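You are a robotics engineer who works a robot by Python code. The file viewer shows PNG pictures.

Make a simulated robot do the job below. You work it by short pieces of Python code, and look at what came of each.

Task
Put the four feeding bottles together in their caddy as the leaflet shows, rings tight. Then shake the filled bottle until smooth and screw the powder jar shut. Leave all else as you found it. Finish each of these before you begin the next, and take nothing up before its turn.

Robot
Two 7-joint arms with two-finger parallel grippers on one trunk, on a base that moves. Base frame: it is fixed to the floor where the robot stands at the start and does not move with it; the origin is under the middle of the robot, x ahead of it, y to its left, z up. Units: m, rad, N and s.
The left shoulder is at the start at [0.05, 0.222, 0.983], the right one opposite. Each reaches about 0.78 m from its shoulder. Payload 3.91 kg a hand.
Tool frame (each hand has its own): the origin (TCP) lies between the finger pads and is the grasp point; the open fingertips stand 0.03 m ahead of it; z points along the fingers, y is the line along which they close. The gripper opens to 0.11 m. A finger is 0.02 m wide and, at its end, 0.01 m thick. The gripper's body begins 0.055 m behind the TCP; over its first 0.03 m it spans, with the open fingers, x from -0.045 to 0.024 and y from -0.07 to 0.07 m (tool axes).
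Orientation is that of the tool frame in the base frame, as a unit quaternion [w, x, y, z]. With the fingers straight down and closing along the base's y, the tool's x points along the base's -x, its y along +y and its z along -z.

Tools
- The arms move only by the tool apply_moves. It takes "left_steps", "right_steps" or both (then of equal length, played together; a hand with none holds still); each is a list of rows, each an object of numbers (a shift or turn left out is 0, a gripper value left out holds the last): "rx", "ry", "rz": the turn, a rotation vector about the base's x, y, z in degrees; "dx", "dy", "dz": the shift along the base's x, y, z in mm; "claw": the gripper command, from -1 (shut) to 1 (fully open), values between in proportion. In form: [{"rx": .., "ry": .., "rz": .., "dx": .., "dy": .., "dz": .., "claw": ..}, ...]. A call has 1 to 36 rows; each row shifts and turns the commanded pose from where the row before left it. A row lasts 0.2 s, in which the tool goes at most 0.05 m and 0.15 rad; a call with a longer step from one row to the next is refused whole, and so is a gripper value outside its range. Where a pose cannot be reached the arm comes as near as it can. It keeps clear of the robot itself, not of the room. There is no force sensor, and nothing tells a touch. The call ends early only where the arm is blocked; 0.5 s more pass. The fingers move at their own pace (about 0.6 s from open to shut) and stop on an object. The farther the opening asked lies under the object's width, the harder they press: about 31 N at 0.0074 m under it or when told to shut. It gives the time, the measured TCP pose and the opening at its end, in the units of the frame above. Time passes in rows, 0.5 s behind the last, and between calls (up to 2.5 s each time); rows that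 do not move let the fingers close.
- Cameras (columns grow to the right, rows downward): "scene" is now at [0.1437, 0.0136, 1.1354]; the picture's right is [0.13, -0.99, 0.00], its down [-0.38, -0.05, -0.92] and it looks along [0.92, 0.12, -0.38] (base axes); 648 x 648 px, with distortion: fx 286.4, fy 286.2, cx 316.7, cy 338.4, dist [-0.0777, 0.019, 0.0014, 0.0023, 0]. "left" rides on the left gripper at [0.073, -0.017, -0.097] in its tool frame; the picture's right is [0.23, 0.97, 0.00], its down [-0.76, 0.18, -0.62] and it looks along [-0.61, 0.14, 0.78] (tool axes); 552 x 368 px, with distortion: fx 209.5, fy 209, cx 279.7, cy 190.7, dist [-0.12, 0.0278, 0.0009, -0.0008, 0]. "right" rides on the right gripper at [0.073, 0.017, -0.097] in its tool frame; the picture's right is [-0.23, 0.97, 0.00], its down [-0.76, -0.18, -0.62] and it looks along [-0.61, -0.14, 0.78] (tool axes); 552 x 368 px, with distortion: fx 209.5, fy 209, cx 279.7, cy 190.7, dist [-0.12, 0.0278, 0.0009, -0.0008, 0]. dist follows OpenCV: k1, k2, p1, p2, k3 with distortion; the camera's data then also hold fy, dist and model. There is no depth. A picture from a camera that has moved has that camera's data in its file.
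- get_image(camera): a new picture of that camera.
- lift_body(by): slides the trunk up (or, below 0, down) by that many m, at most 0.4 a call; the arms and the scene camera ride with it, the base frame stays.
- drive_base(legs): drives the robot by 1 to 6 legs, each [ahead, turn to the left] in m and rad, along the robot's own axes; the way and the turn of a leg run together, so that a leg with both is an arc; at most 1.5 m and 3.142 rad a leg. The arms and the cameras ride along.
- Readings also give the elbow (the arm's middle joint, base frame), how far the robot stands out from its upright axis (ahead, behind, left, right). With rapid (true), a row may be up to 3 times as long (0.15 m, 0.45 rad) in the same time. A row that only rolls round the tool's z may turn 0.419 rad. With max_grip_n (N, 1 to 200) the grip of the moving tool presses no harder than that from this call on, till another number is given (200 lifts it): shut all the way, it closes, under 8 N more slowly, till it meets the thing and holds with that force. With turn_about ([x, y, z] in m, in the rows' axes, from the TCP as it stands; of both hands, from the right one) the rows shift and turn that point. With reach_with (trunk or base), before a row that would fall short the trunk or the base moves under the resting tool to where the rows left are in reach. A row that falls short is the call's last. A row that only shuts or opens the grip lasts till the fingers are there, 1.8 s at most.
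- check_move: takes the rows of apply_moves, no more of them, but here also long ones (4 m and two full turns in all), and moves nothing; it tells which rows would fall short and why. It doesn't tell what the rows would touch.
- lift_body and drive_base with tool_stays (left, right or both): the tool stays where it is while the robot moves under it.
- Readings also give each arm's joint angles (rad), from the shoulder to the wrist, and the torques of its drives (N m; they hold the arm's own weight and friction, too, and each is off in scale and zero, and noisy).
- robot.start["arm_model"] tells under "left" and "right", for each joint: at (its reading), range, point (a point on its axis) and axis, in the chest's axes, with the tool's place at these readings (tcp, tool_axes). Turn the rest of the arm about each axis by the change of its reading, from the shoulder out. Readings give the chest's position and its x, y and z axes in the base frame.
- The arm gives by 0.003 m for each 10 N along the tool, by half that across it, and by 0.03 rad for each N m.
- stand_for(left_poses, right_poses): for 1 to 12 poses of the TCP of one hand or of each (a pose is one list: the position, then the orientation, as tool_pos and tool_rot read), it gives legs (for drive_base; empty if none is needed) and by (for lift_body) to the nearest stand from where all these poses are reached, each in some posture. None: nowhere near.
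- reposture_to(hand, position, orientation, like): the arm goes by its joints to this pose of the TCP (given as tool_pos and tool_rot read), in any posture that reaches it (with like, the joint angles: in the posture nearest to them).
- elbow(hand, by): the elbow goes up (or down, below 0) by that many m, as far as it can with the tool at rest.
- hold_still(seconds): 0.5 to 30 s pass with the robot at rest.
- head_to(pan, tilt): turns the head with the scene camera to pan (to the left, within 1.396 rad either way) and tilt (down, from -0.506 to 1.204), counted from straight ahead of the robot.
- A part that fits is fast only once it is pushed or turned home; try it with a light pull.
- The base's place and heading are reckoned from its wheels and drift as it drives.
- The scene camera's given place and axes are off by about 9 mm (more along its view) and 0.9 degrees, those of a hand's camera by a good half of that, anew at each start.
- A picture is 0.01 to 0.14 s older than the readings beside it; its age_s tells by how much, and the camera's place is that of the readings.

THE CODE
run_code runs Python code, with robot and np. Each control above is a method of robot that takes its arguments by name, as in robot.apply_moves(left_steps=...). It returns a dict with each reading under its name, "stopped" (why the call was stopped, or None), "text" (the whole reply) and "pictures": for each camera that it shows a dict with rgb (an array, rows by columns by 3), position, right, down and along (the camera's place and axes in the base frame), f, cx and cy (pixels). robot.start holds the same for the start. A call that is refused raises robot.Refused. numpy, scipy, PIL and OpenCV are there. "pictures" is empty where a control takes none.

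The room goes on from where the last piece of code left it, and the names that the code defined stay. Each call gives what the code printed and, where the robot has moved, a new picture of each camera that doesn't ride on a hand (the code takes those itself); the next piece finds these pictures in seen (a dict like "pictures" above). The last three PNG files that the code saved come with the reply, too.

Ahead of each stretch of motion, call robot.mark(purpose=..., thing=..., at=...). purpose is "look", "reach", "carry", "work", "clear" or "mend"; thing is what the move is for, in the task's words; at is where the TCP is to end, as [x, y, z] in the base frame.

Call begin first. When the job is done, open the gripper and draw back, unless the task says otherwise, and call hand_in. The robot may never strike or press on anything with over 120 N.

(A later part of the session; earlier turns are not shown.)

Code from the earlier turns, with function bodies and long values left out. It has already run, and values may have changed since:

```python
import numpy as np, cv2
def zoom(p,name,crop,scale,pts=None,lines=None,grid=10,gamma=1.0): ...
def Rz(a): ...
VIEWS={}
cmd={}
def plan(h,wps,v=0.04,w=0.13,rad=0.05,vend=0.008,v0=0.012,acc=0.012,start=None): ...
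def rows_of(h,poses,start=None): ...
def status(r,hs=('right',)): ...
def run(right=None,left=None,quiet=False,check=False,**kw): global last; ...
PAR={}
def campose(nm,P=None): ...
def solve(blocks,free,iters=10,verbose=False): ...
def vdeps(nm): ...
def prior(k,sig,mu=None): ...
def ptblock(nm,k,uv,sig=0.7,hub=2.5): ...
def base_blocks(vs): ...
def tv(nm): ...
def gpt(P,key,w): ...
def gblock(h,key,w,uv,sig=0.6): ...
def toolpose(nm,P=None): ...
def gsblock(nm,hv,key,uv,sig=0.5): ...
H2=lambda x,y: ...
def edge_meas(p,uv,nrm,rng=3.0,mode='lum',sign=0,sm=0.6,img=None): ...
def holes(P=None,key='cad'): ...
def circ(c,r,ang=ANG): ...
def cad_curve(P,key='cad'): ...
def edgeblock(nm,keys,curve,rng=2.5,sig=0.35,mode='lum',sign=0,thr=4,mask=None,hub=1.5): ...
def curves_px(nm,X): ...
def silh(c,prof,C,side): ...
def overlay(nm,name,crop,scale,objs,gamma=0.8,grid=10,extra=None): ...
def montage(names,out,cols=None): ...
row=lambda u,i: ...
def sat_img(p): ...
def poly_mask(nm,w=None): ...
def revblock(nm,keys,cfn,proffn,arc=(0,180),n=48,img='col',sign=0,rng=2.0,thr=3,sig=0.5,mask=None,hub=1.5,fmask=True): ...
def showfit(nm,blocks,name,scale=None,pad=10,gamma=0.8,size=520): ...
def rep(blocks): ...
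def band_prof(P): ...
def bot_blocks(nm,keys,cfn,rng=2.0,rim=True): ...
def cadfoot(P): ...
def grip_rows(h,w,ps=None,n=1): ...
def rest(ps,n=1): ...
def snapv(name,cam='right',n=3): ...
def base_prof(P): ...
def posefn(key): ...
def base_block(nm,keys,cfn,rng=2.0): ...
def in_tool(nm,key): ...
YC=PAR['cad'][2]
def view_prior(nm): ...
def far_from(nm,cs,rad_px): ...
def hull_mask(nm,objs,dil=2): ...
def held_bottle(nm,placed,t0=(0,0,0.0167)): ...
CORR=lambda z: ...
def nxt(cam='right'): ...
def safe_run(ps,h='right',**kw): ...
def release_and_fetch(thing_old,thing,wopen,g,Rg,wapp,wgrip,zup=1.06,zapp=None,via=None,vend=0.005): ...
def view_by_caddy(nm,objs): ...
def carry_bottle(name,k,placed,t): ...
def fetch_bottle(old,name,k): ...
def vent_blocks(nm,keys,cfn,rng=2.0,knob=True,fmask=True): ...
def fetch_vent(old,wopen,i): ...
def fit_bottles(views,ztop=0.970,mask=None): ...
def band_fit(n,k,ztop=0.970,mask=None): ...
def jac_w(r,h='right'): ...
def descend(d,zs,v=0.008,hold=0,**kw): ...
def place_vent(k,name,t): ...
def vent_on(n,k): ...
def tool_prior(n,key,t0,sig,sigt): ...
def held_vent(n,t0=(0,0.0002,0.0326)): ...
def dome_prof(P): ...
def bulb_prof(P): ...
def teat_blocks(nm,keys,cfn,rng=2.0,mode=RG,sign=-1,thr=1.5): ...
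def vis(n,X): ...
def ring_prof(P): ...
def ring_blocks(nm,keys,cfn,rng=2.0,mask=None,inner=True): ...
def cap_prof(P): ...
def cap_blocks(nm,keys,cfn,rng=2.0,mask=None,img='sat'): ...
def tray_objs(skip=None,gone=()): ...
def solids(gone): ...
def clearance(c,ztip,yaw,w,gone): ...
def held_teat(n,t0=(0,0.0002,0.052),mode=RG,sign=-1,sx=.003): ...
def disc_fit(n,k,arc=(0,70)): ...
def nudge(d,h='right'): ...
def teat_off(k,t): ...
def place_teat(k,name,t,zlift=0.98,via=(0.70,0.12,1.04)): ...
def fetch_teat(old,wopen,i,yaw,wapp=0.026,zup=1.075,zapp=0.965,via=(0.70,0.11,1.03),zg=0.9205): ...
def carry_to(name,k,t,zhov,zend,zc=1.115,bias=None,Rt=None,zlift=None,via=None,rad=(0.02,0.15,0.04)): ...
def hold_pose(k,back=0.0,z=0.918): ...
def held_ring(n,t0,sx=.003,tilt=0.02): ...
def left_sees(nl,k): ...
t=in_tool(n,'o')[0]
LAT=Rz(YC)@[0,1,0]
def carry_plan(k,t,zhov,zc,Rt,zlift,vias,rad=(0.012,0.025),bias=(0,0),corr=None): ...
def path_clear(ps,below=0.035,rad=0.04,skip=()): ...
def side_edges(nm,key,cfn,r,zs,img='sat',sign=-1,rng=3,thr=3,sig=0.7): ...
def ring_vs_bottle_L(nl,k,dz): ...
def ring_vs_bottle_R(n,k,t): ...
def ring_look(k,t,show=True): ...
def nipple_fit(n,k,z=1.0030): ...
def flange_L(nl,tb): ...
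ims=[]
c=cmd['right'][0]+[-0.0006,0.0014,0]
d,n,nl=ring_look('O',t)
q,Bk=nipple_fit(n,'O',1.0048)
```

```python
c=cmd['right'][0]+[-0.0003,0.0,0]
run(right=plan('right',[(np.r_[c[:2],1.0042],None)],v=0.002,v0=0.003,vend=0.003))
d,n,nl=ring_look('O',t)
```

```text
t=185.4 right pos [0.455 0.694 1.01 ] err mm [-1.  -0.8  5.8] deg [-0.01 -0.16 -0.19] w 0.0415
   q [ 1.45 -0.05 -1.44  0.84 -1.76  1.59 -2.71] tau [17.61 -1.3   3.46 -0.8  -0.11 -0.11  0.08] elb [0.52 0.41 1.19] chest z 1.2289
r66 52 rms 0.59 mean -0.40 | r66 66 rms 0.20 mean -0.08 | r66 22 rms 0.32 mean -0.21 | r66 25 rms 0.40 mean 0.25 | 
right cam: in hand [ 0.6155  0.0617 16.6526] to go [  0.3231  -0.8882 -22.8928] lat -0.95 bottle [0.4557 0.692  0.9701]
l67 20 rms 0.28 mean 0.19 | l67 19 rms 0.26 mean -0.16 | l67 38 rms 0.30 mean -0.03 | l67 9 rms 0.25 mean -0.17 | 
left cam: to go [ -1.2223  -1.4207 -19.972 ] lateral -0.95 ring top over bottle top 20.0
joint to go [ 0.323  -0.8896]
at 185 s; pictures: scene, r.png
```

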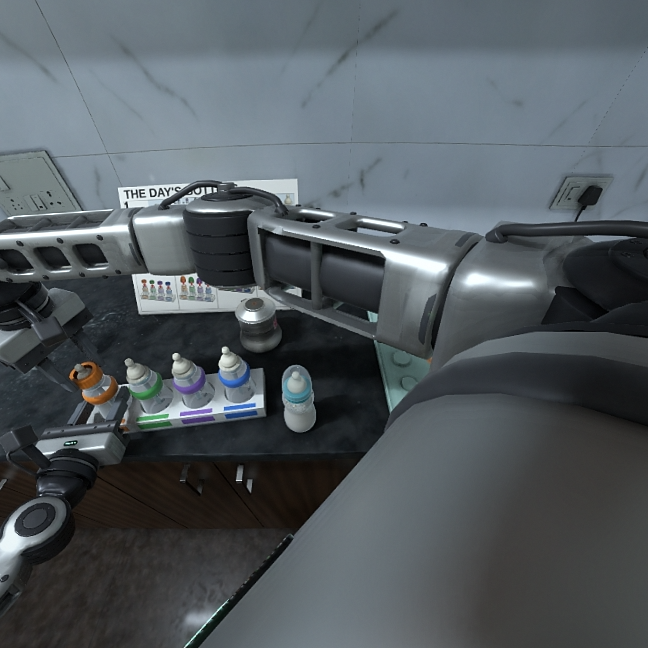

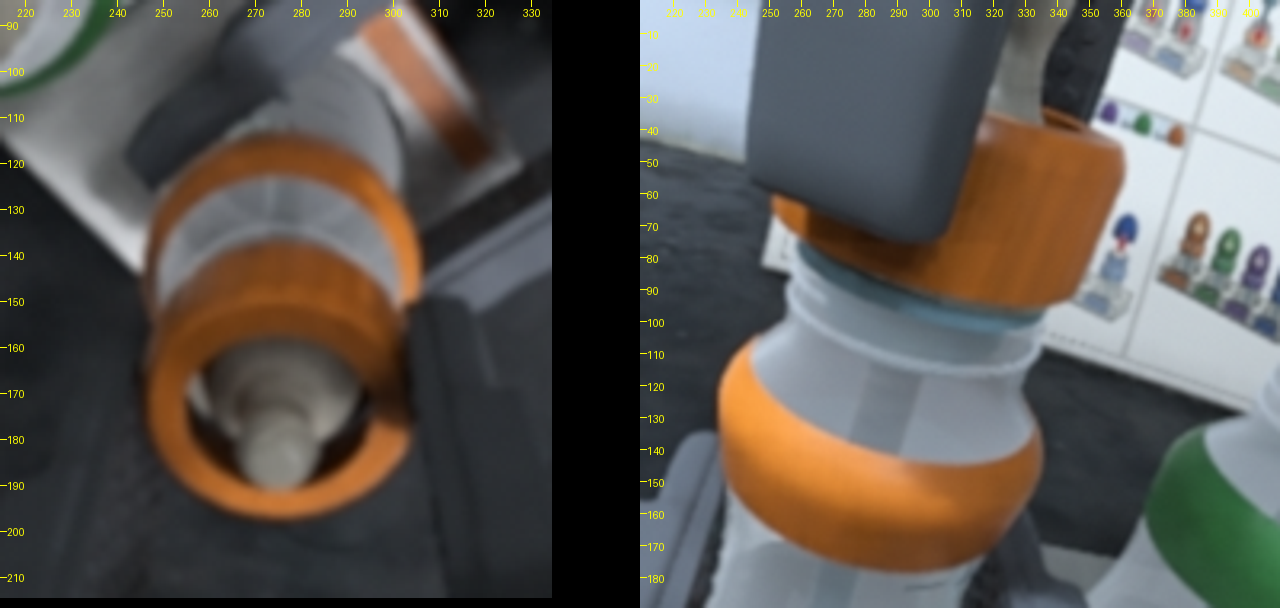

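```python
c=cmd['right'][0]
run(right=[[np.r_[c[:2],1.0085],cmd['right'][1],cmd['right'][2]],[np.r_[c[:2]+[0.0002,-0.0006],1.0108],cmd['right'][1],cmd['right'][2]]])
d,n,nl=ring_look('O',t)
def nip2(n,k):
    x,R=toolpose(n);o=PAR['o'][:3].copy();keep=PAR['B'+k].copy();PAR['B'+k]=o[:2]
    q,Bk=nipple_fit(n,k,1.0048);PAR['B'+k]=keep;rep(Bk);print('teat-ring',(q-o)*1000,'in tool',R.T@(q-o)*1000);return q-o
nip2(n,'O')
```

```text
t=186.1 right pos [0.4554 0.6944 1.0096] err mm [-0.8  0.2 -1.2] deg [ 0.23 -0.26 -0.03] w 0.0415
   q [ 1.45 -0.04 -1.44  0.87 -1.75  1.6  -2.7 ] tau [23.37 -0.76  5.75 -0.5   0.03  0.21  0.11] elb [0.52 0.41 1.2 ] chest z 1.2287
r68 54 rms 0.57 mean -0.38 | r68 66 rms 0.24 mean -0.12 | r68 21 rms 0.40 mean -0.27 | r68 25 rms 0.41 mean 0.28 | 
right cam: in hand [ 0.595   0.0834 16.6531] to go [  1.3542   0.0136 -23.2813] lat -0.43 bottle [0.4561 0.6934 0.9699]
l69 20 rms 0.26 mean 0.18 | l69 18 rms 0.30 mean -0.18 | l69 38 rms 0.19 mean 0.00 | l69 9 rms 0.22 mean -0.15 | 
left cam: to go [ -0.5092  -0.4628 -20.7613] lateral -0.27 ring top over bottle top 20.8
joint to go [1.3626 0.1537]
r68 28 rms 0.32 mean -0.05 | 
teat-ring [-0.3238 -0.6798 11.6204] in tool [  0.6604   0.1772 -11.6246]
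at 186 s; pictures: scene, r.png
```

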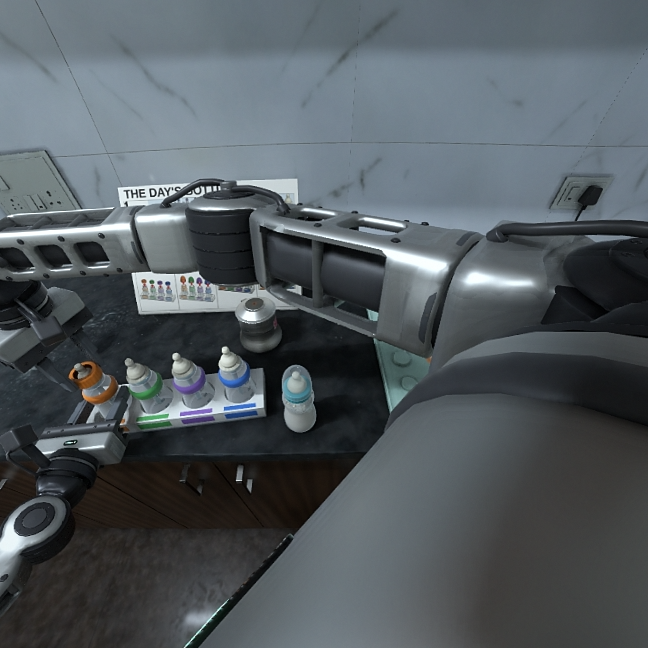

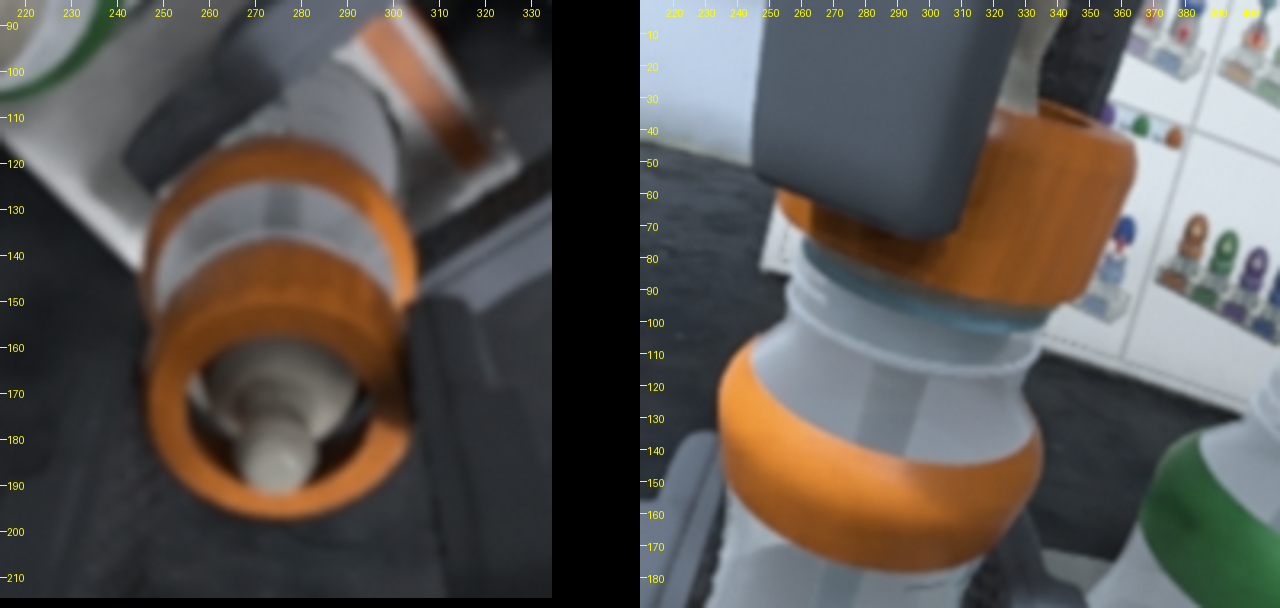

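```python
ims=[]
for n_,k,cr in [('r22','P',(255,50,320,115)),('r26','B',(235,40,300,105)),('r16','P',(218,113,283,178)),('r13','P',(185,5,250,70))]:
    c=np.r_[PAR['R'+k],0.8853]
    L=[curves_px(n_,circ(c+[0,0,-0.0175],r_,np.linspace(0,2*np.pi,100))[0]) for r_ in (0.017,0.019)]
    zoom(VIEWS[n_],n_+'a.png',cr,7,gamma=0.55);zoom(VIEWS[n_],n_+'b.png',cr,7,lines=L,gamma=0.55);ims+=[n_+'a.png',n_+'b.png']
montage(ims,'r.png',4)
ims=[]
for n_ in ['r56','r62']:
    x,R=toolpose(n_);c=x+R@t
    L=[curves_px(n_,circ(c+[0,0,-0.0175],r_,np.linspace(0,2*np.pi,100))[0]) for r_ in (0.017,0.019)]
    zoom(VIEWS[n_],n_+'a.png',(243,130,308,200),8,gamma=0.45,lines=L);ims+=[n_+'a.png']
montage(ims,'r2.png')
for n_,nm in [('l65','a.png'),('l67','b.png'),('l69','c.png'),('l61','d.png')]: zoom(VIEWS[n_],nm,(240,45,365,125),5,gamma=0.7)
montage(['a.png','b.png','c.png','d.png'],'l.png',2)
```

```text
at 186 s; pictures: r.png, r2.png, l.png
```

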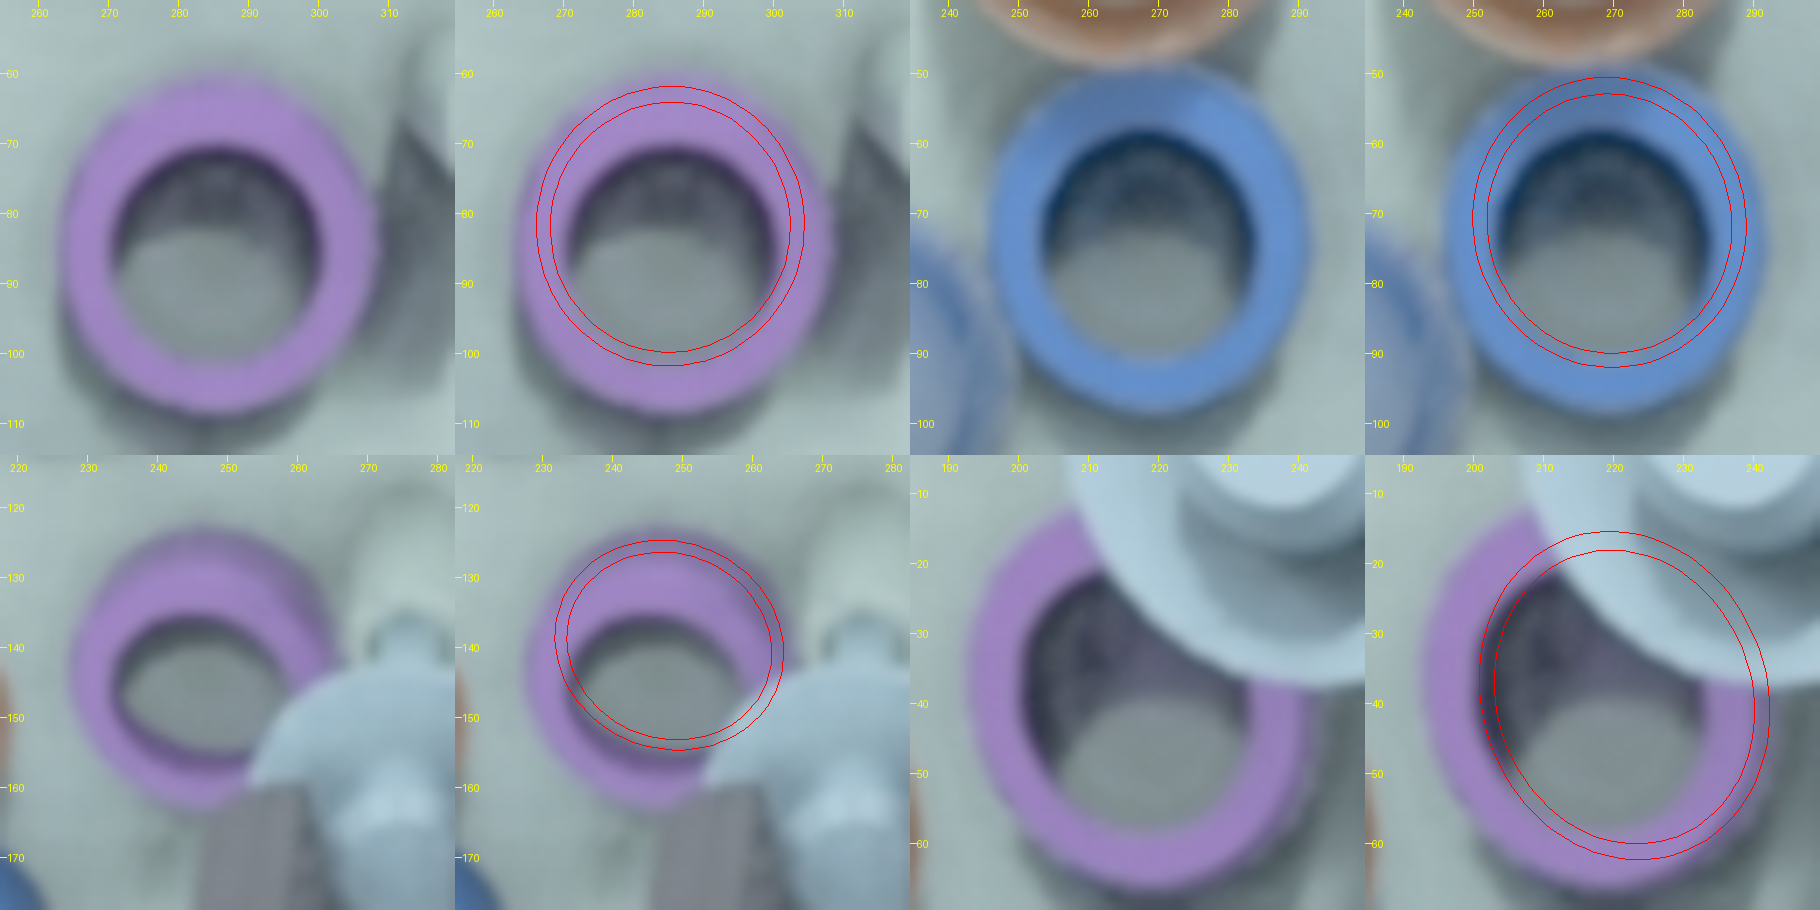

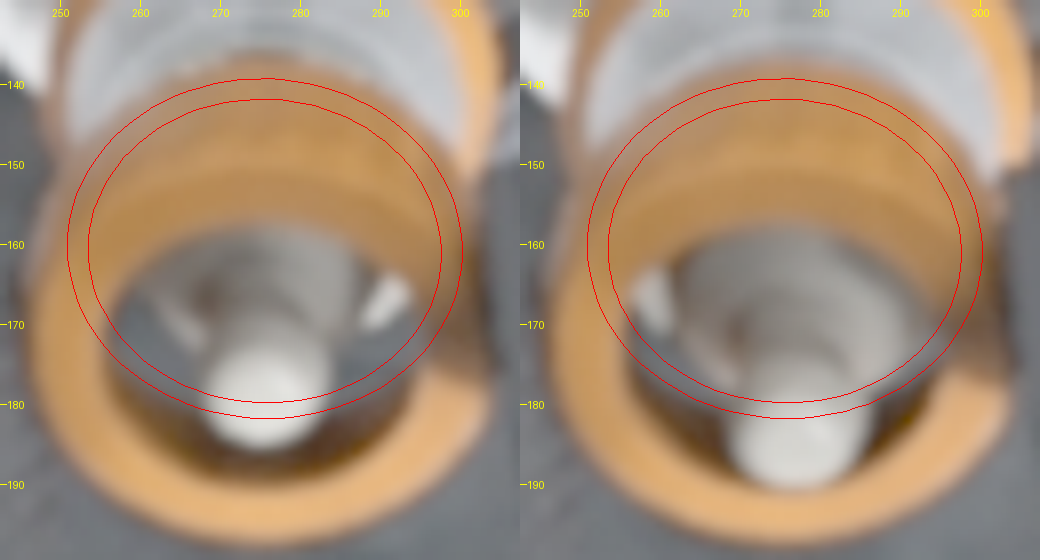

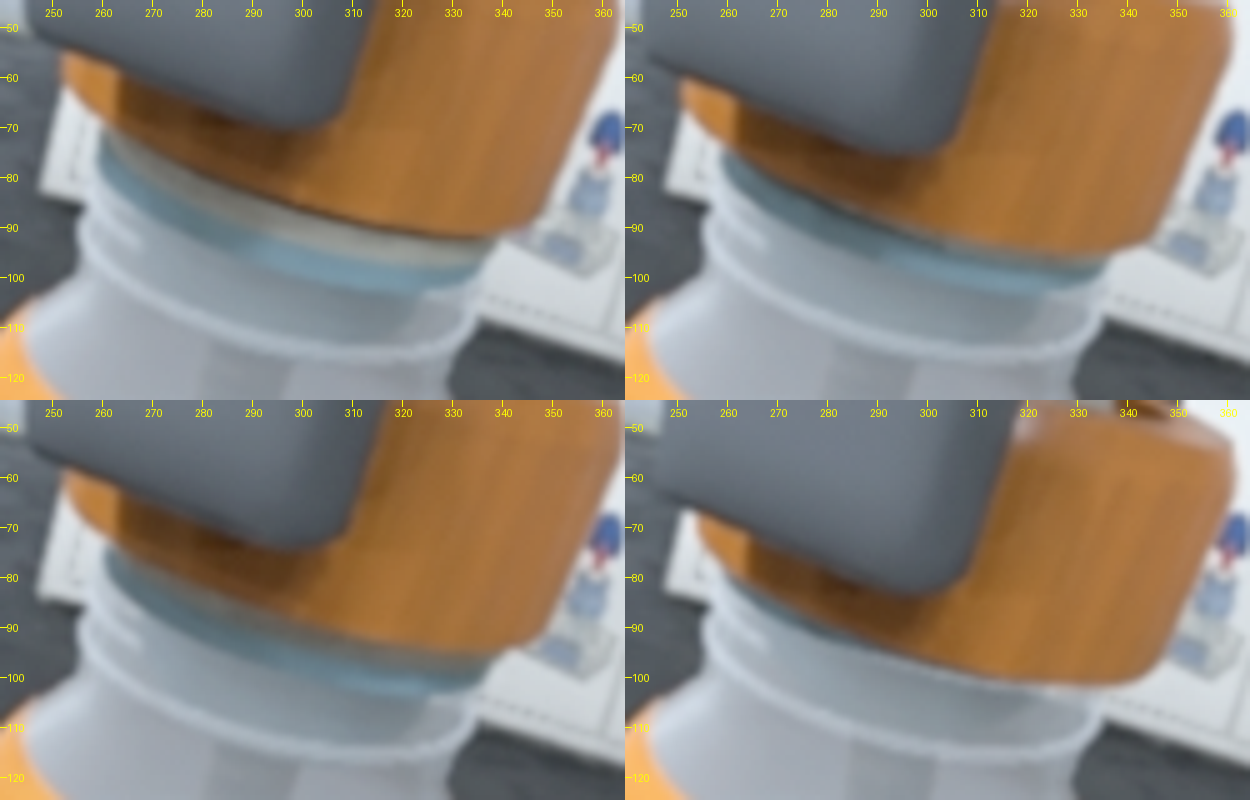

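```python
c=cmd['right'][0]
run(right=[[np.r_[c[:2],1.0125],cmd['right'][1],cmd['right'][2]],[np.r_[c[:2],1.0138],cmd['right'][1],cmd['right'][2]]])
d,n,nl=ring_look('O',t);nip2(n,'O')
zoom(VIEWS[nl],'l.png',(240,35,375,125),9,gamma=0.7,grid=5)
zoom(VIEWS[n],'r2.png',(243,130,308,200),12,gamma=0.6,grid=5)
```

```text
t=186.9 right pos [0.4547 0.6942 1.0143] err mm [-1.5 -0.   0.5] deg [ 0.15 -0.17 -0.03] w 0.0415
   q [ 1.46 -0.04 -1.44  0.86 -1.75  1.6  -2.7 ] tau [23.44 -0.34  5.57 -0.16 -0.06  0.18  0.14] elb [0.52 0.42 1.2 ] chest z 1.2288
r70 53 rms 0.66 mean -0.44 | r70 64 rms 0.13 mean -0.04 | r70 22 rms 0.45 mean -0.30 | r70 27 rms 0.44 mean 0.30 | 
right cam: in hand [ 0.6559  0.1002 16.6543] to go [  1.2606  -0.4208 -27.1022] lat -0.81 bottle [0.4565 0.6924 0.9699]
l71 20 rms 0.25 mean 0.17 | l71 19 rms 0.24 mean -0.13 | l71 38 rms 0.40 mean 0.04 | l71 10 rms 0.34 mean -0.23 | 
left cam: to go [ -0.5275  -0.8707 -24.6922] lateral -0.65 ring top over bottle top 24.7
joint to go [ 1.269  -0.2802]
r70 28 rms 0.12 mean 0.04 | 
teat-ring [-0.0559 -0.7826  7.7754] in tool [ 0.7598 -0.0778 -7.7775]
at 187 s; pictures: scene, r.png, l.png, r2.png
```

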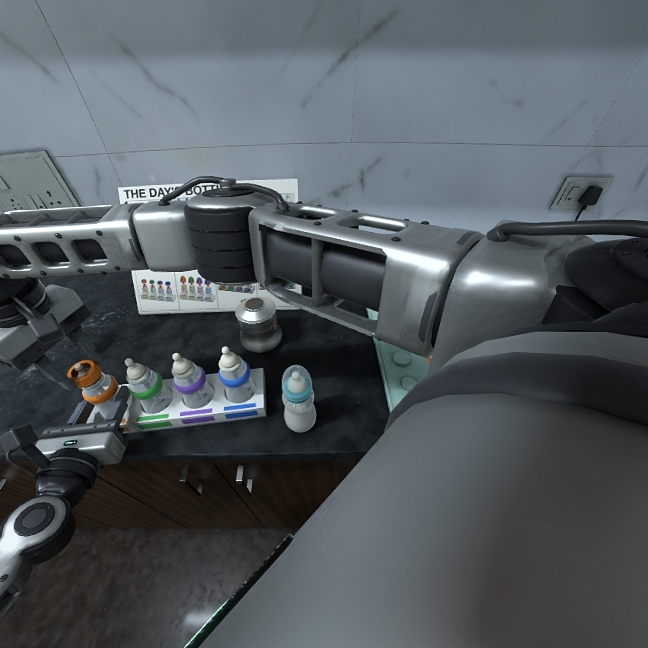

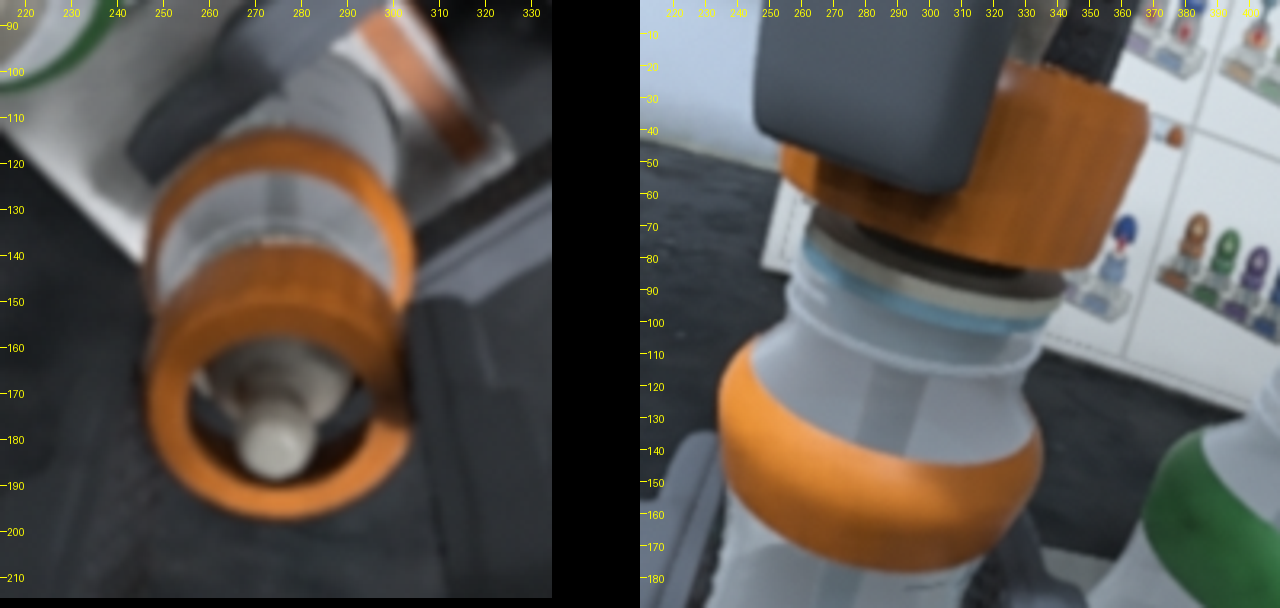

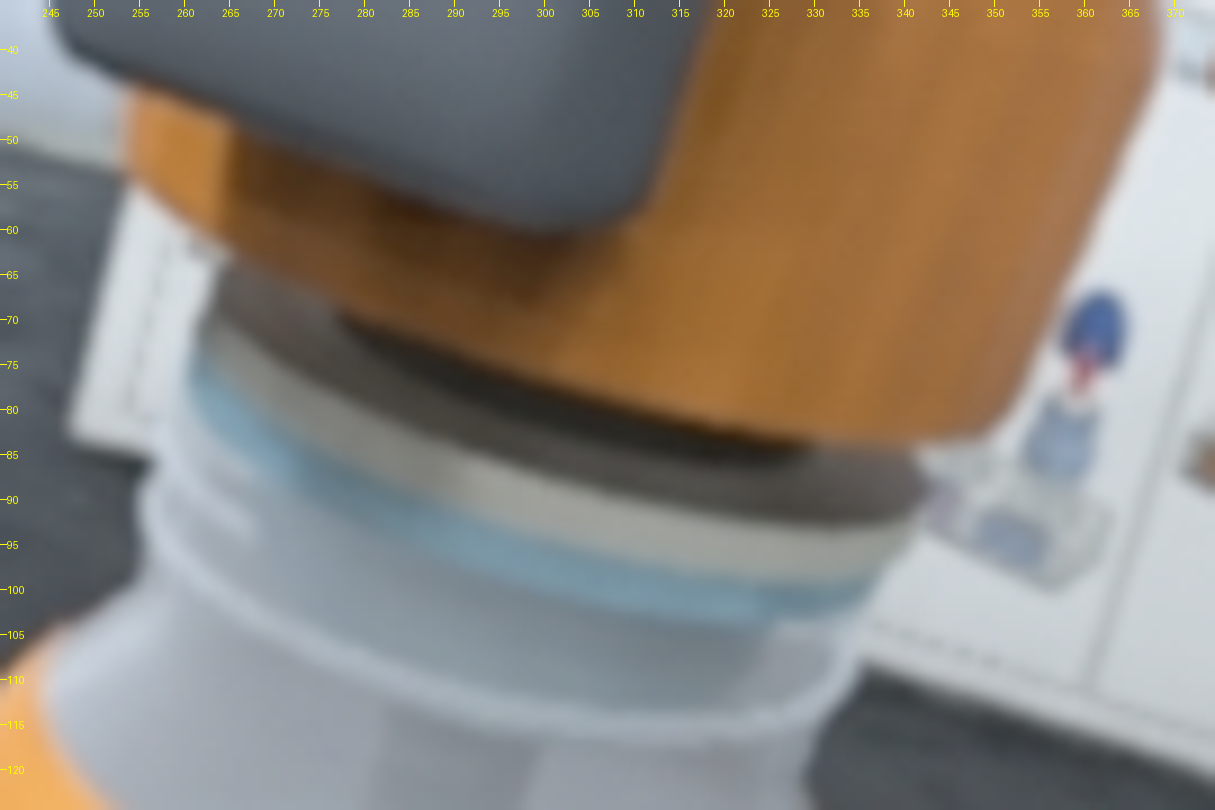

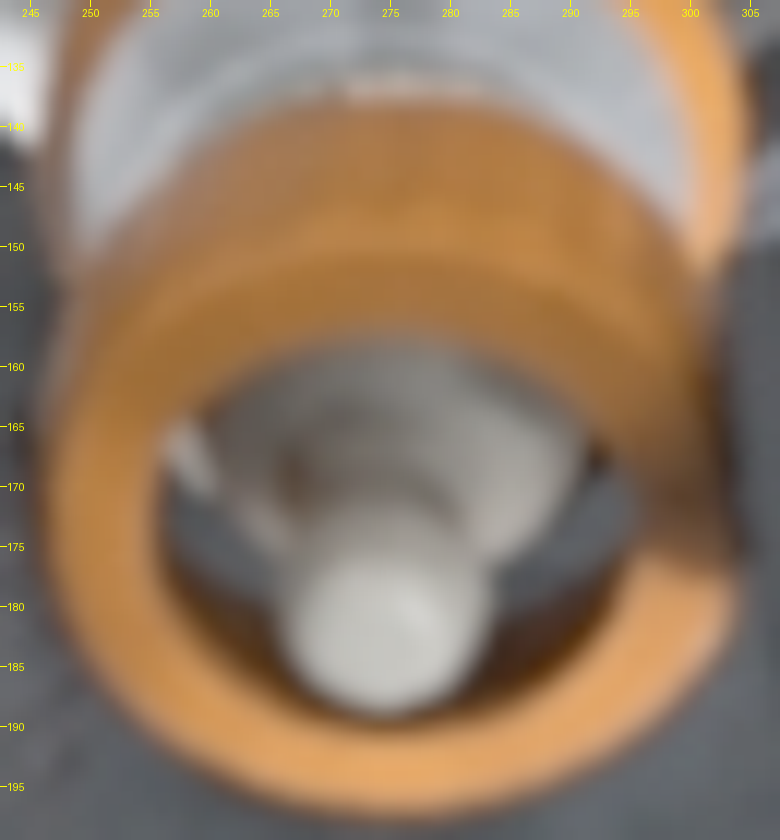

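```python
FWD=Rz(YC)@[1,0,0]
def lat_L(nl,k,front_ring,front_teat,show=None):
    """lateral places (mm, + left) of ring and flange against the band, depths given (m, + toward the wall)"""
    d,b=ring_vs_bottle_L(nl,k,0.023+max(0,cmd['right'][0][2]-1.0098));tb=PAR['tb'].copy();C=campose(nl)[0]
    u=(tb+[0,0,-0.02]-C);u/=np.linalg.norm(u);tb=tb+0.0023*u      # band is a little wider than modelled
    PAR['lr']=np.array([0.0,PAR['rl'][2]-tb[2],0.0208]);PAR['lf']=np.array([0.0,0.004,0.0177])
    cr=lambda P:tb+LAT*P['lr'][0]+FWD*front_ring+[0,0,P['lr'][1]];cf=lambda P:tb+LAT*P['lf'][0]+FWD*front_teat+[0,0,P['lf'][1]]
    for it in range(4):
        rg=4 if it<2 else 2
        B1=[revblock(nl,['lr'],cr,lambda P:[P['lr'][2],-0.017],arc=(0,76),n=120,img='sat',sign=-1,rng=rg,thr=3,fmask=False),side_edges(nl,'lr',cr,lambda P:P['lr'][2],np.linspace(-0.016,-0.012,5),rng=rg)]
        B2=[side_edges(nl,'lf',cf,lambda P:P['lf'][2],np.linspace(-0.0036,-0.0004,8),img='col',sign=0,rng=rg,thr=2),
            revblock(nl,['lf'],cf,lambda P:[P['lf'][2],-0.002],arc=(0,65),n=96,img=[-1,0,1],sign=1,rng=rg,thr=1.5,fmask=False)]
        solve(B1+B2+[prior('lr',[.003,.003,.001],[0,PAR['lr'][1],0.0208]),prior('lf',[.003,.003,.0005],[0,0.004,0.0177])],['lr','lf'],2)
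    rep(B1+B2);print('ring',PAR['lr']*1000,'flange',PAR['lf']*1000,'gap',round((PAR['lr'][1]-0.017-PAR['lf'][1])*1000,1),'lateral ring->teat',round((PAR['lf'][0]-PAR['lr'][0])*1000,2))
    if show: showfit(nl,B1+B2,show,size=900)
    return PAR['lr'].copy(),PAR['lf'].copy()
lat_L(nl,'O',-0.001,-0.001)
c=cmd['right'][0]+[0.0003,-0.0011,0]
run(right=[[np.r_[c[:2],1.012],cmd['right'][1],cmd['right'][2]],[np.r_[c[:2],1.0099],cmd['right'][1],cmd['right'][2]]])
d,n,nl=ring_look('O',t);q=nip2(n,'O')
lat_L(nl,'O',-d@FWD[:2],-0.001,'l.png')
```

```text
l71 20 rms 0.25 mean 0.17 | l71 19 rms 0.24 mean -0.13 | l71 38 rms 0.40 mean 0.04 | l71 10 rms 0.34 mean -0.23 | 
left cam: to go [ -0.5277  -0.8709 -24.692 ] lateral -0.65 ring top over bottle top 24.7
l71 50 rms 0.43 mean 0.07 | l71 8 rms 1.21 mean -0.82 | l71 16 rms 0.65 mean -0.14 | l71 34 rms 0.14 mean 0.01 | 
ring [ 0.9803 25.6615 20.6538] flange [-0.3119  3.7752 17.6864] gap 4.9 lateral ring->teat -1.29
t=187.6 right pos [0.4561 0.6931 1.0114] err mm [-0.4 -0.   1.5] deg [ 0.14 -0.33 -0.03] w 0.0415
   q [ 1.45 -0.03 -1.44  0.87 -1.75  1.6  -2.7 ] tau [22.68 -0.35  5.56 -0.2  -0.09  0.09  0.15] elb [0.52 0.41 1.2 ] chest z 1.2288
r72 52 rms 0.57 mean -0.38 | r72 63 rms 0.21 mean -0.10 | r72 21 rms 0.38 mean -0.26 | r72 25 rms 0.33 mean 0.21 | 
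right cam: in hand [ 0.6276  0.0838 16.6548] to go [  0.8498   0.9    -23.5962] lat 0.58 bottle [0.4564 0.6929 0.9699]
l73 20 rms 0.28 mean 0.19 | l73 18 rms 0.30 mean -0.16 | l73 38 rms 0.21 mean -0.04 | l73 8 rms 0.56 mean -0.38 | 
left cam: to go [ -1.1742   0.5174 -21.3056] lateral 0.87 ring top over bottle top 21.3
joint to go [0.8654 1.1674]
r72 28 rms 0.28 mean -0.04 | 
teat-ring [-0.83    0.1289 11.3202] in tool [ -0.056    0.794  -11.3233]
l73 20 rms 0.28 mean 0.19 | l73 18 rms 0.30 mean -0.16 | l73 38 rms 0.21 mean -0.04 | l73 8 rms 0.56 mean -0.38 | 
left cam: to go [ -1.1824   0.5165 -21.3027] lateral 0.87 ring top over bottle top 21.3
l73 50 rms 0.21 mean 0.02 | l73 7 rms 1.23 mean -0.83 | l73 14 rms 0.43 mean -0.05 | l73 30 rms 0.11 mean -0.01 | 
ring [-0.5377 22.3477 20.5758] flange [-0.2966  3.9126 17.9078] gap 1.4 lateral ring->teat 0.24
at 188 s; pictures: scene, r.png, l.png
```

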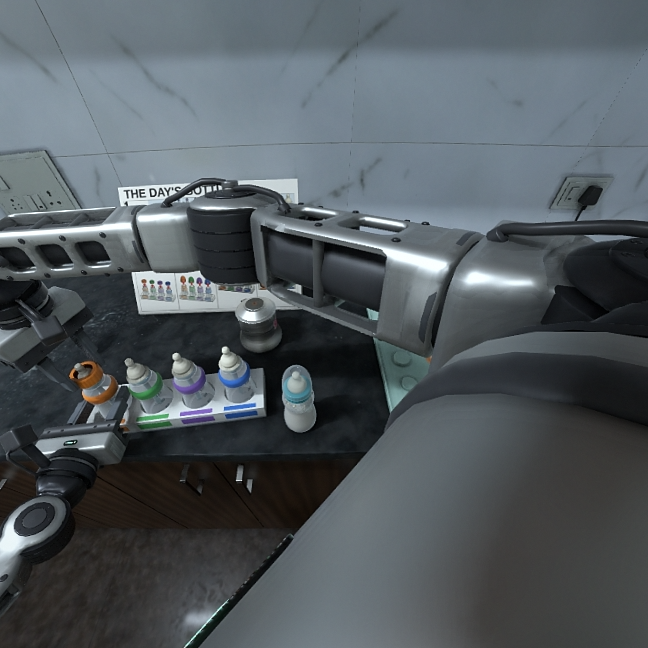

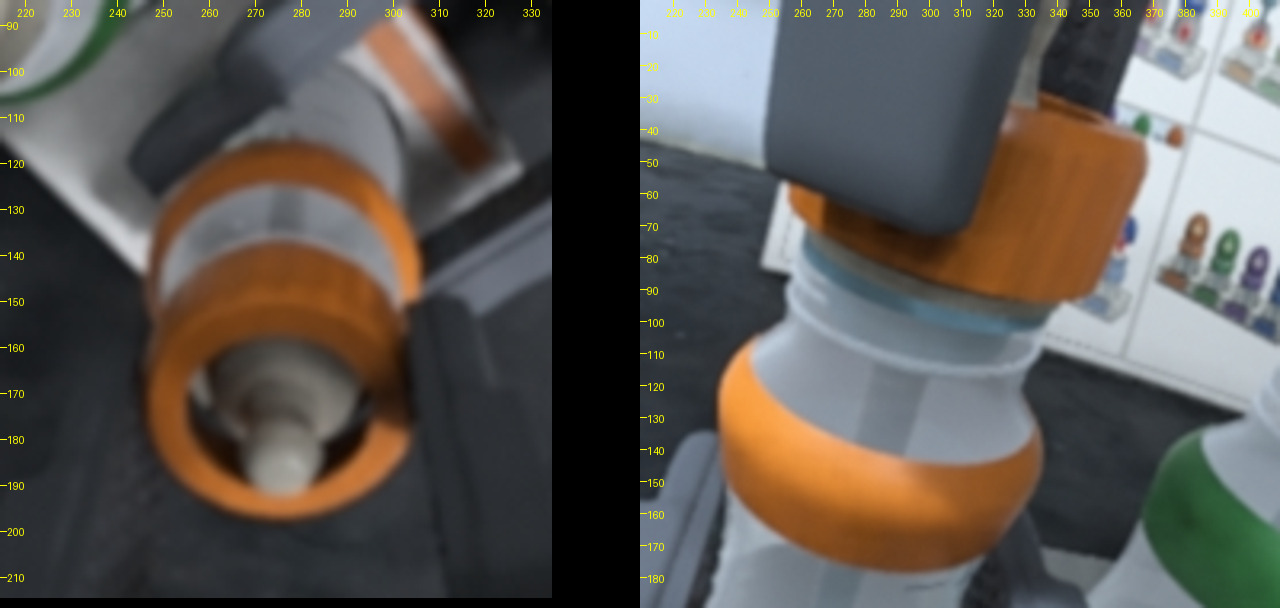

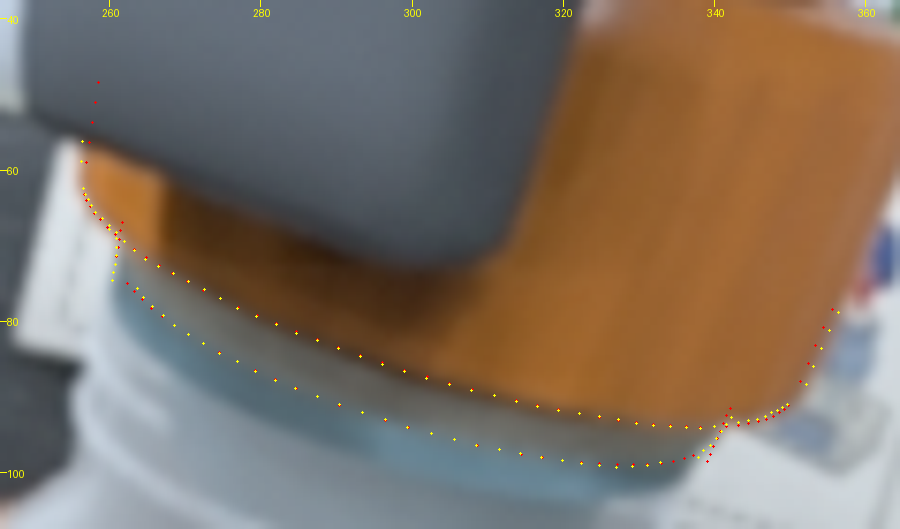

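```python
c=cmd['right'][0]+[-0.0004,0.0,0]
run(right=plan('right',[(np.r_[c[:2],1.0052],None)],v=0.002,v0=0.003,vend=0.003))
d,n,nl=ring_look('O',t)
```

```text
t=188.5 right pos [0.4544 0.6923 1.005 ] err mm [-1.7 -0.8 -0.2] deg [ 0.14 -0.33 -0.03] w 0.0415
   q [ 1.44 -0.04 -1.44  0.87 -1.76  1.59 -2.7 ] tau [22.46 -1.2   5.49 -0.42 -0.07  0.11  0.07] elb [0.52 0.41 1.19] chest z 1.2288
r74 51 rms 0.54 mean -0.36 | r74 60 rms 0.20 mean -0.07 | r74 20 rms 0.37 mean -0.25 | r74 24 rms 0.46 mean 0.30 | 
right cam: in hand [ 0.6734  0.0679 16.6617] to go [  1.235    1.1745 -18.6618] lat 0.71 bottle [0.4556 0.6926 0.9699]
l75 20 rms 0.32 mean 0.21 | l75 19 rms 0.26 mean -0.16 | l75 38 rms 0.25 mean 0.03 | l75 7 rms 0.26 mean -0.12 | 
left cam: to go [  0.2544   0.7501 -16.7843] lateral 0.63 ring top over bottle top 16.8
joint to go [1.2305 1.0996]
at 189 s; pictures: scene, r.png
```

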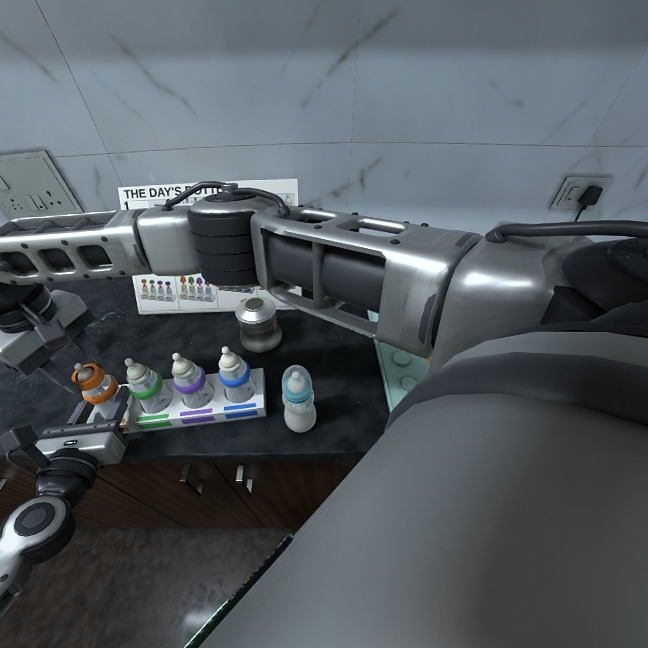

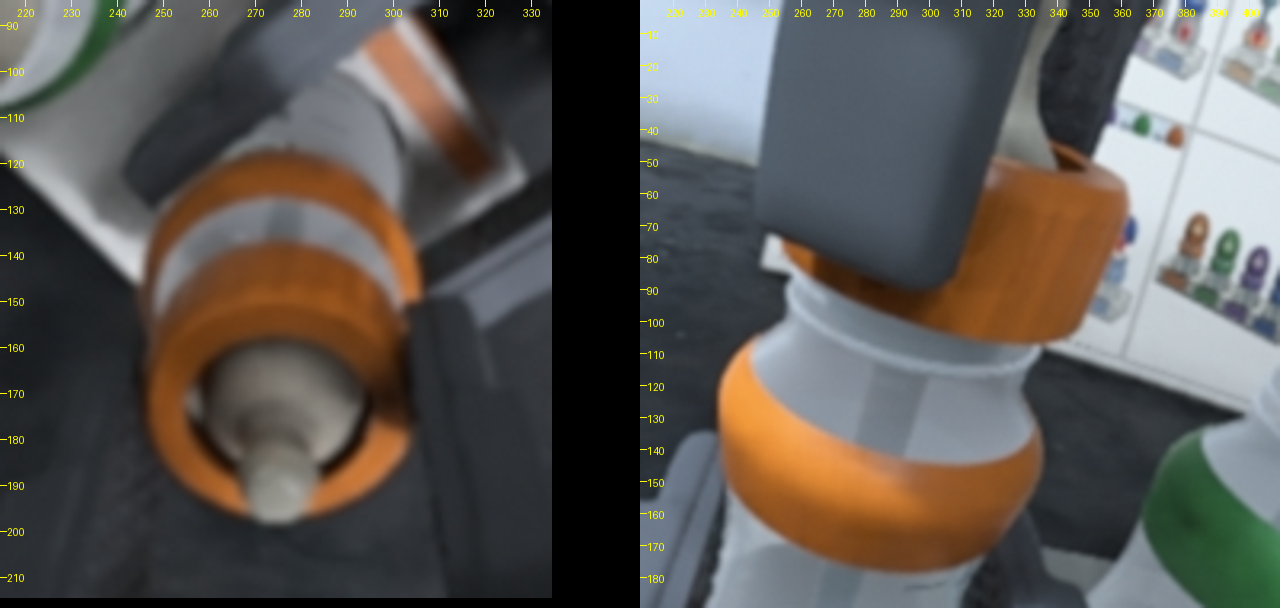

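```python
c=cmd['right'][0]+[0.0011,0.0009,0]
run(right=[[c+[0,0,0.0003],cmd['right'][1],cmd['right'][2]]]+plan('right',[(np.r_[c[:2],0.999],None)],v=0.002,v0=0.002,vend=0.003,start=[c,cmd['right'][1],cmd['right'][2]]))
d,n,nl=ring_look('O',t)
```

```text
t=189.9 right pos [0.4573 0.694  0.9978] err mm [ 0.1 -0.  -1.2] deg [ 0.14 -0.33 -0.03] w 0.0415
   q [ 1.44 -0.04 -1.45  0.85 -1.76  1.57 -2.71] tau [22.62 -0.63  5.59 -0.07 -0.06  0.03  0.16] elb [0.52 0.41 1.19] chest z 1.2288
r76 48 rms 0.55 mean -0.36 | r76 61 rms 0.62 mean -0.28 | r76 18 rms 0.39 mean -0.26 | r76 22 rms 0.51 mean 0.34 | 
right cam: in hand [ 0.6663  0.1255 16.6544] to go [ -0.2049   0.0403 -11.069 ] lat 0.1 bottle [0.4566 0.6932 0.9699]
l77 20 rms 0.25 mean 0.17 | l77 19 rms 0.27 mean -0.16 | l77 35 rms 0.30 mean -0.13 | l77 8 rms 0.58 mean 0.39 | 
left cam: to go [-0.1768 -0.1615 -9.9822] lateral -0.1 ring top over bottle top 10.0
joint to go [-0.2156 -0.1405]
at 190 s; pictures: scene, r.png
```

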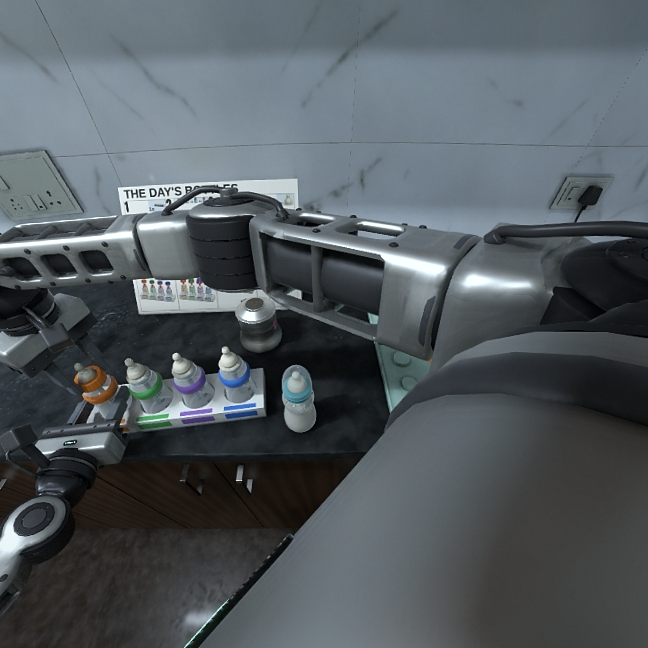

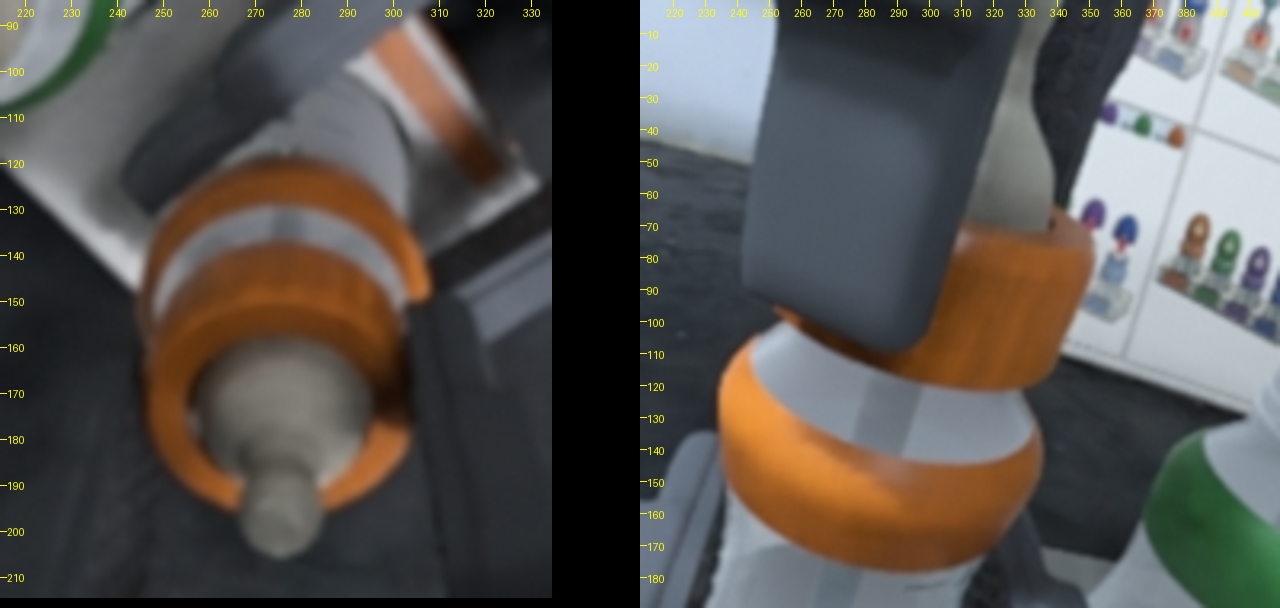

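```python
c=cmd['right'][0]
run(right=plan('right',[(np.r_[c[:2],0.9945],None)],v=0.002,v0=0.003,vend=0.003))
d,n,nl=ring_look('O',t)
def yaw_of(R): return np.arctan2(-R[1,0],-R[0,0])
def screw_rows(deg,dz,t,step=0.3,ease=True):
    p,R,w=cmd['right'];ax=p+R@np.array([t[0],t[1],0]);a=np.radians(deg);n_=max(1,int(np.ceil(abs(a)/step)))
    out=[]
    for s in np.linspace(0,1,n_+1)[1:]:
        S=Rz(-a*s)@R;out.append([ax-S@np.array([t[0],t[1],0])+[0,0,dz*s],S,w])
    return out
print(robot.check_move(right_steps=rows_of('right',screw_rows(310,-0.003,t,0.3)))['text'])
```

```text
t=190.8 right pos [0.4569 0.6928 0.9972] err mm [-0.3 -1.2  2.7] deg [ 0.15 -0.17 -0.19] w 0.0415
   q [ 1.43 -0.04 -1.45  0.86 -1.76  1.57 -2.71] tau [19.8  -0.97  3.82 -0.7  -0.05  0.1   0.06] elb [0.52 0.41 1.19] chest z 1.2289
r78 47 rms 0.56 mean -0.37 | r78 62 rms 0.66 mean -0.24 | r78 18 rms 0.35 mean -0.24 | r78 22 rms 0.39 mean 0.26 | 
right cam: in hand [ 0.6478  0.1414 16.6552] to go [ -0.4152  -0.1801 -10.3086] lat -0.04 bottle [0.4555 0.6919 0.9698]
l79 20 rms 0.27 mean 0.18 | l79 19 rms 0.28 mean -0.15 | l79 35 rms 0.35 mean -0.10 | l79 8 rms 0.52 mean 0.35 | 
left cam: to go [-0.505  -0.1354 -9.806 ] lateral 0.04 ring top over bottle top 9.8
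joint to go [-0.4113 -0.1155]
every row is in reach
at 191 s; pictures: scene, r.png
```

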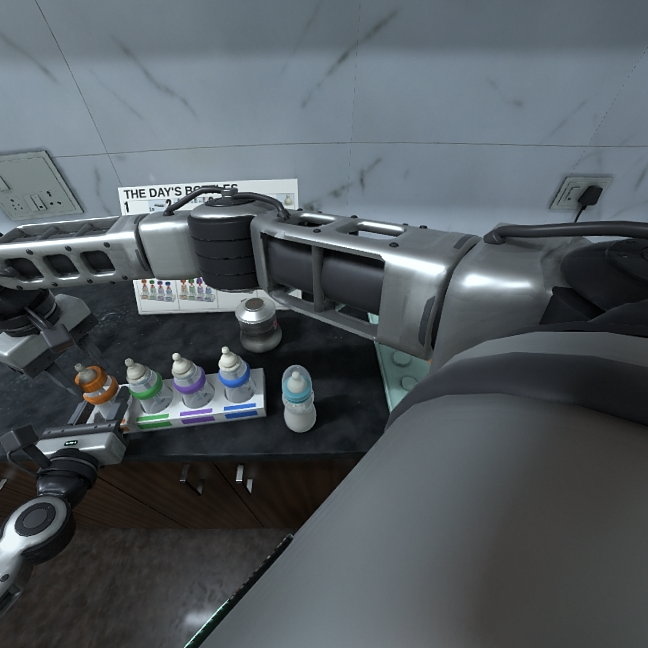

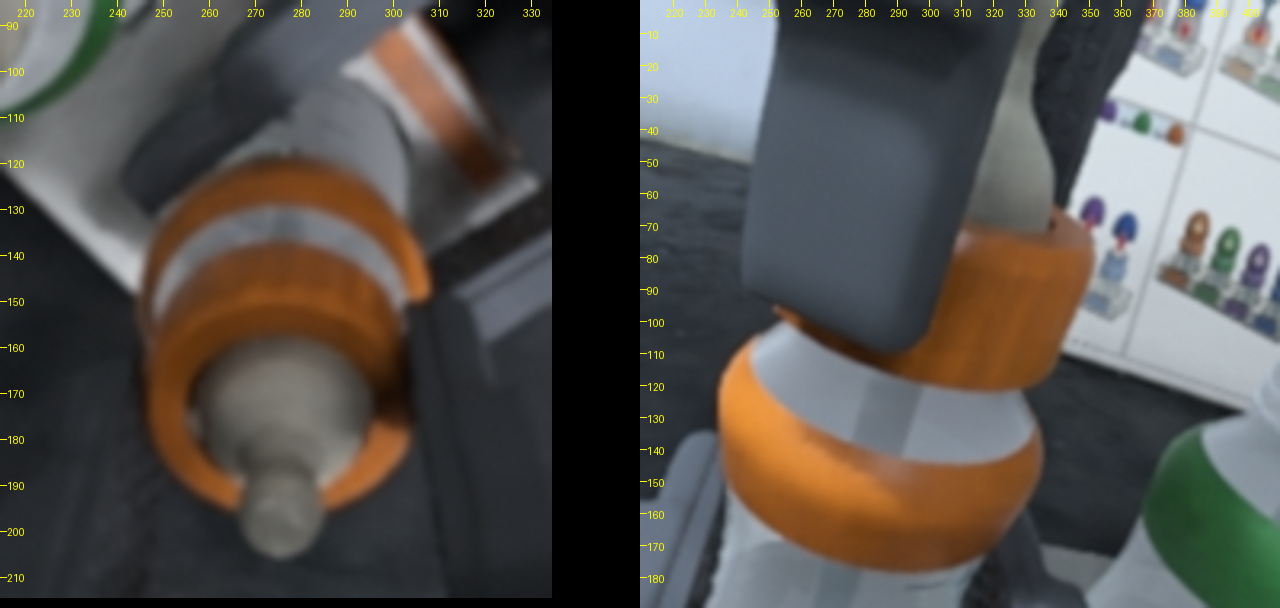

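```python
def ring_h(nl,k):
    d,b=ring_vs_bottle_L(nl,k,0.008);return -d[2]
def turn(deg,dz,k,t,step=0.3,look=True):
    r=run(right=screw_rows(deg,dz,t,step));status(r,('left',))
    if look:
        n=nxt();nl=nxt('left');ring_h(nl,k)
        zoom(VIEWS[n],'a.png',(205,75,345,225),4);zoom(VIEWS[nl],'b.png',(200,20,400,250),2.7);montage(['a.png','b.png'],'r.png')
    return r
r=turn(100,-0.0005,'O',t)
```

```text
t=192.5 right pos [0.4565 0.6922 0.9974] err mm [-1.2 -1.   3.4] deg [-0.24 -0.08 -0.19] w 0.0415
   q [ 1.4  -0.05 -1.37  0.85 -1.83  1.62 -0.98] tau [20.3  -1.44  4.46 -0.27 -0.04  0.08  0.24] elb [0.52 0.41 1.18] chest z 1.2263
t=192.5 left pos [0.4412 0.687  0.9194] err mm [ 0.3 -0.8 -0.5] deg [ 0.04  0.12 -0.29] w 0.0463
   q [ 0.69  0.58 -1.33  1.58  2.07  0.37  1.97] tau [13.28  0.27  6.68  4.71 -0.75  0.64  0.06] elb [-0.02  0.62  1.03] chest z 1.2263
l81 20 rms 0.24 mean 0.16 | l81 19 rms 0.27 mean -0.16 | l81 38 rms 0.20 mean 0.01 | l81 8 rms 0.56 mean -0.15 | 
left cam: to go [-0.624  -0.4374 -8.5981] lateral -0.21 ring top over bottle top 8.6
at 192 s; pictures: scene, r.png
```

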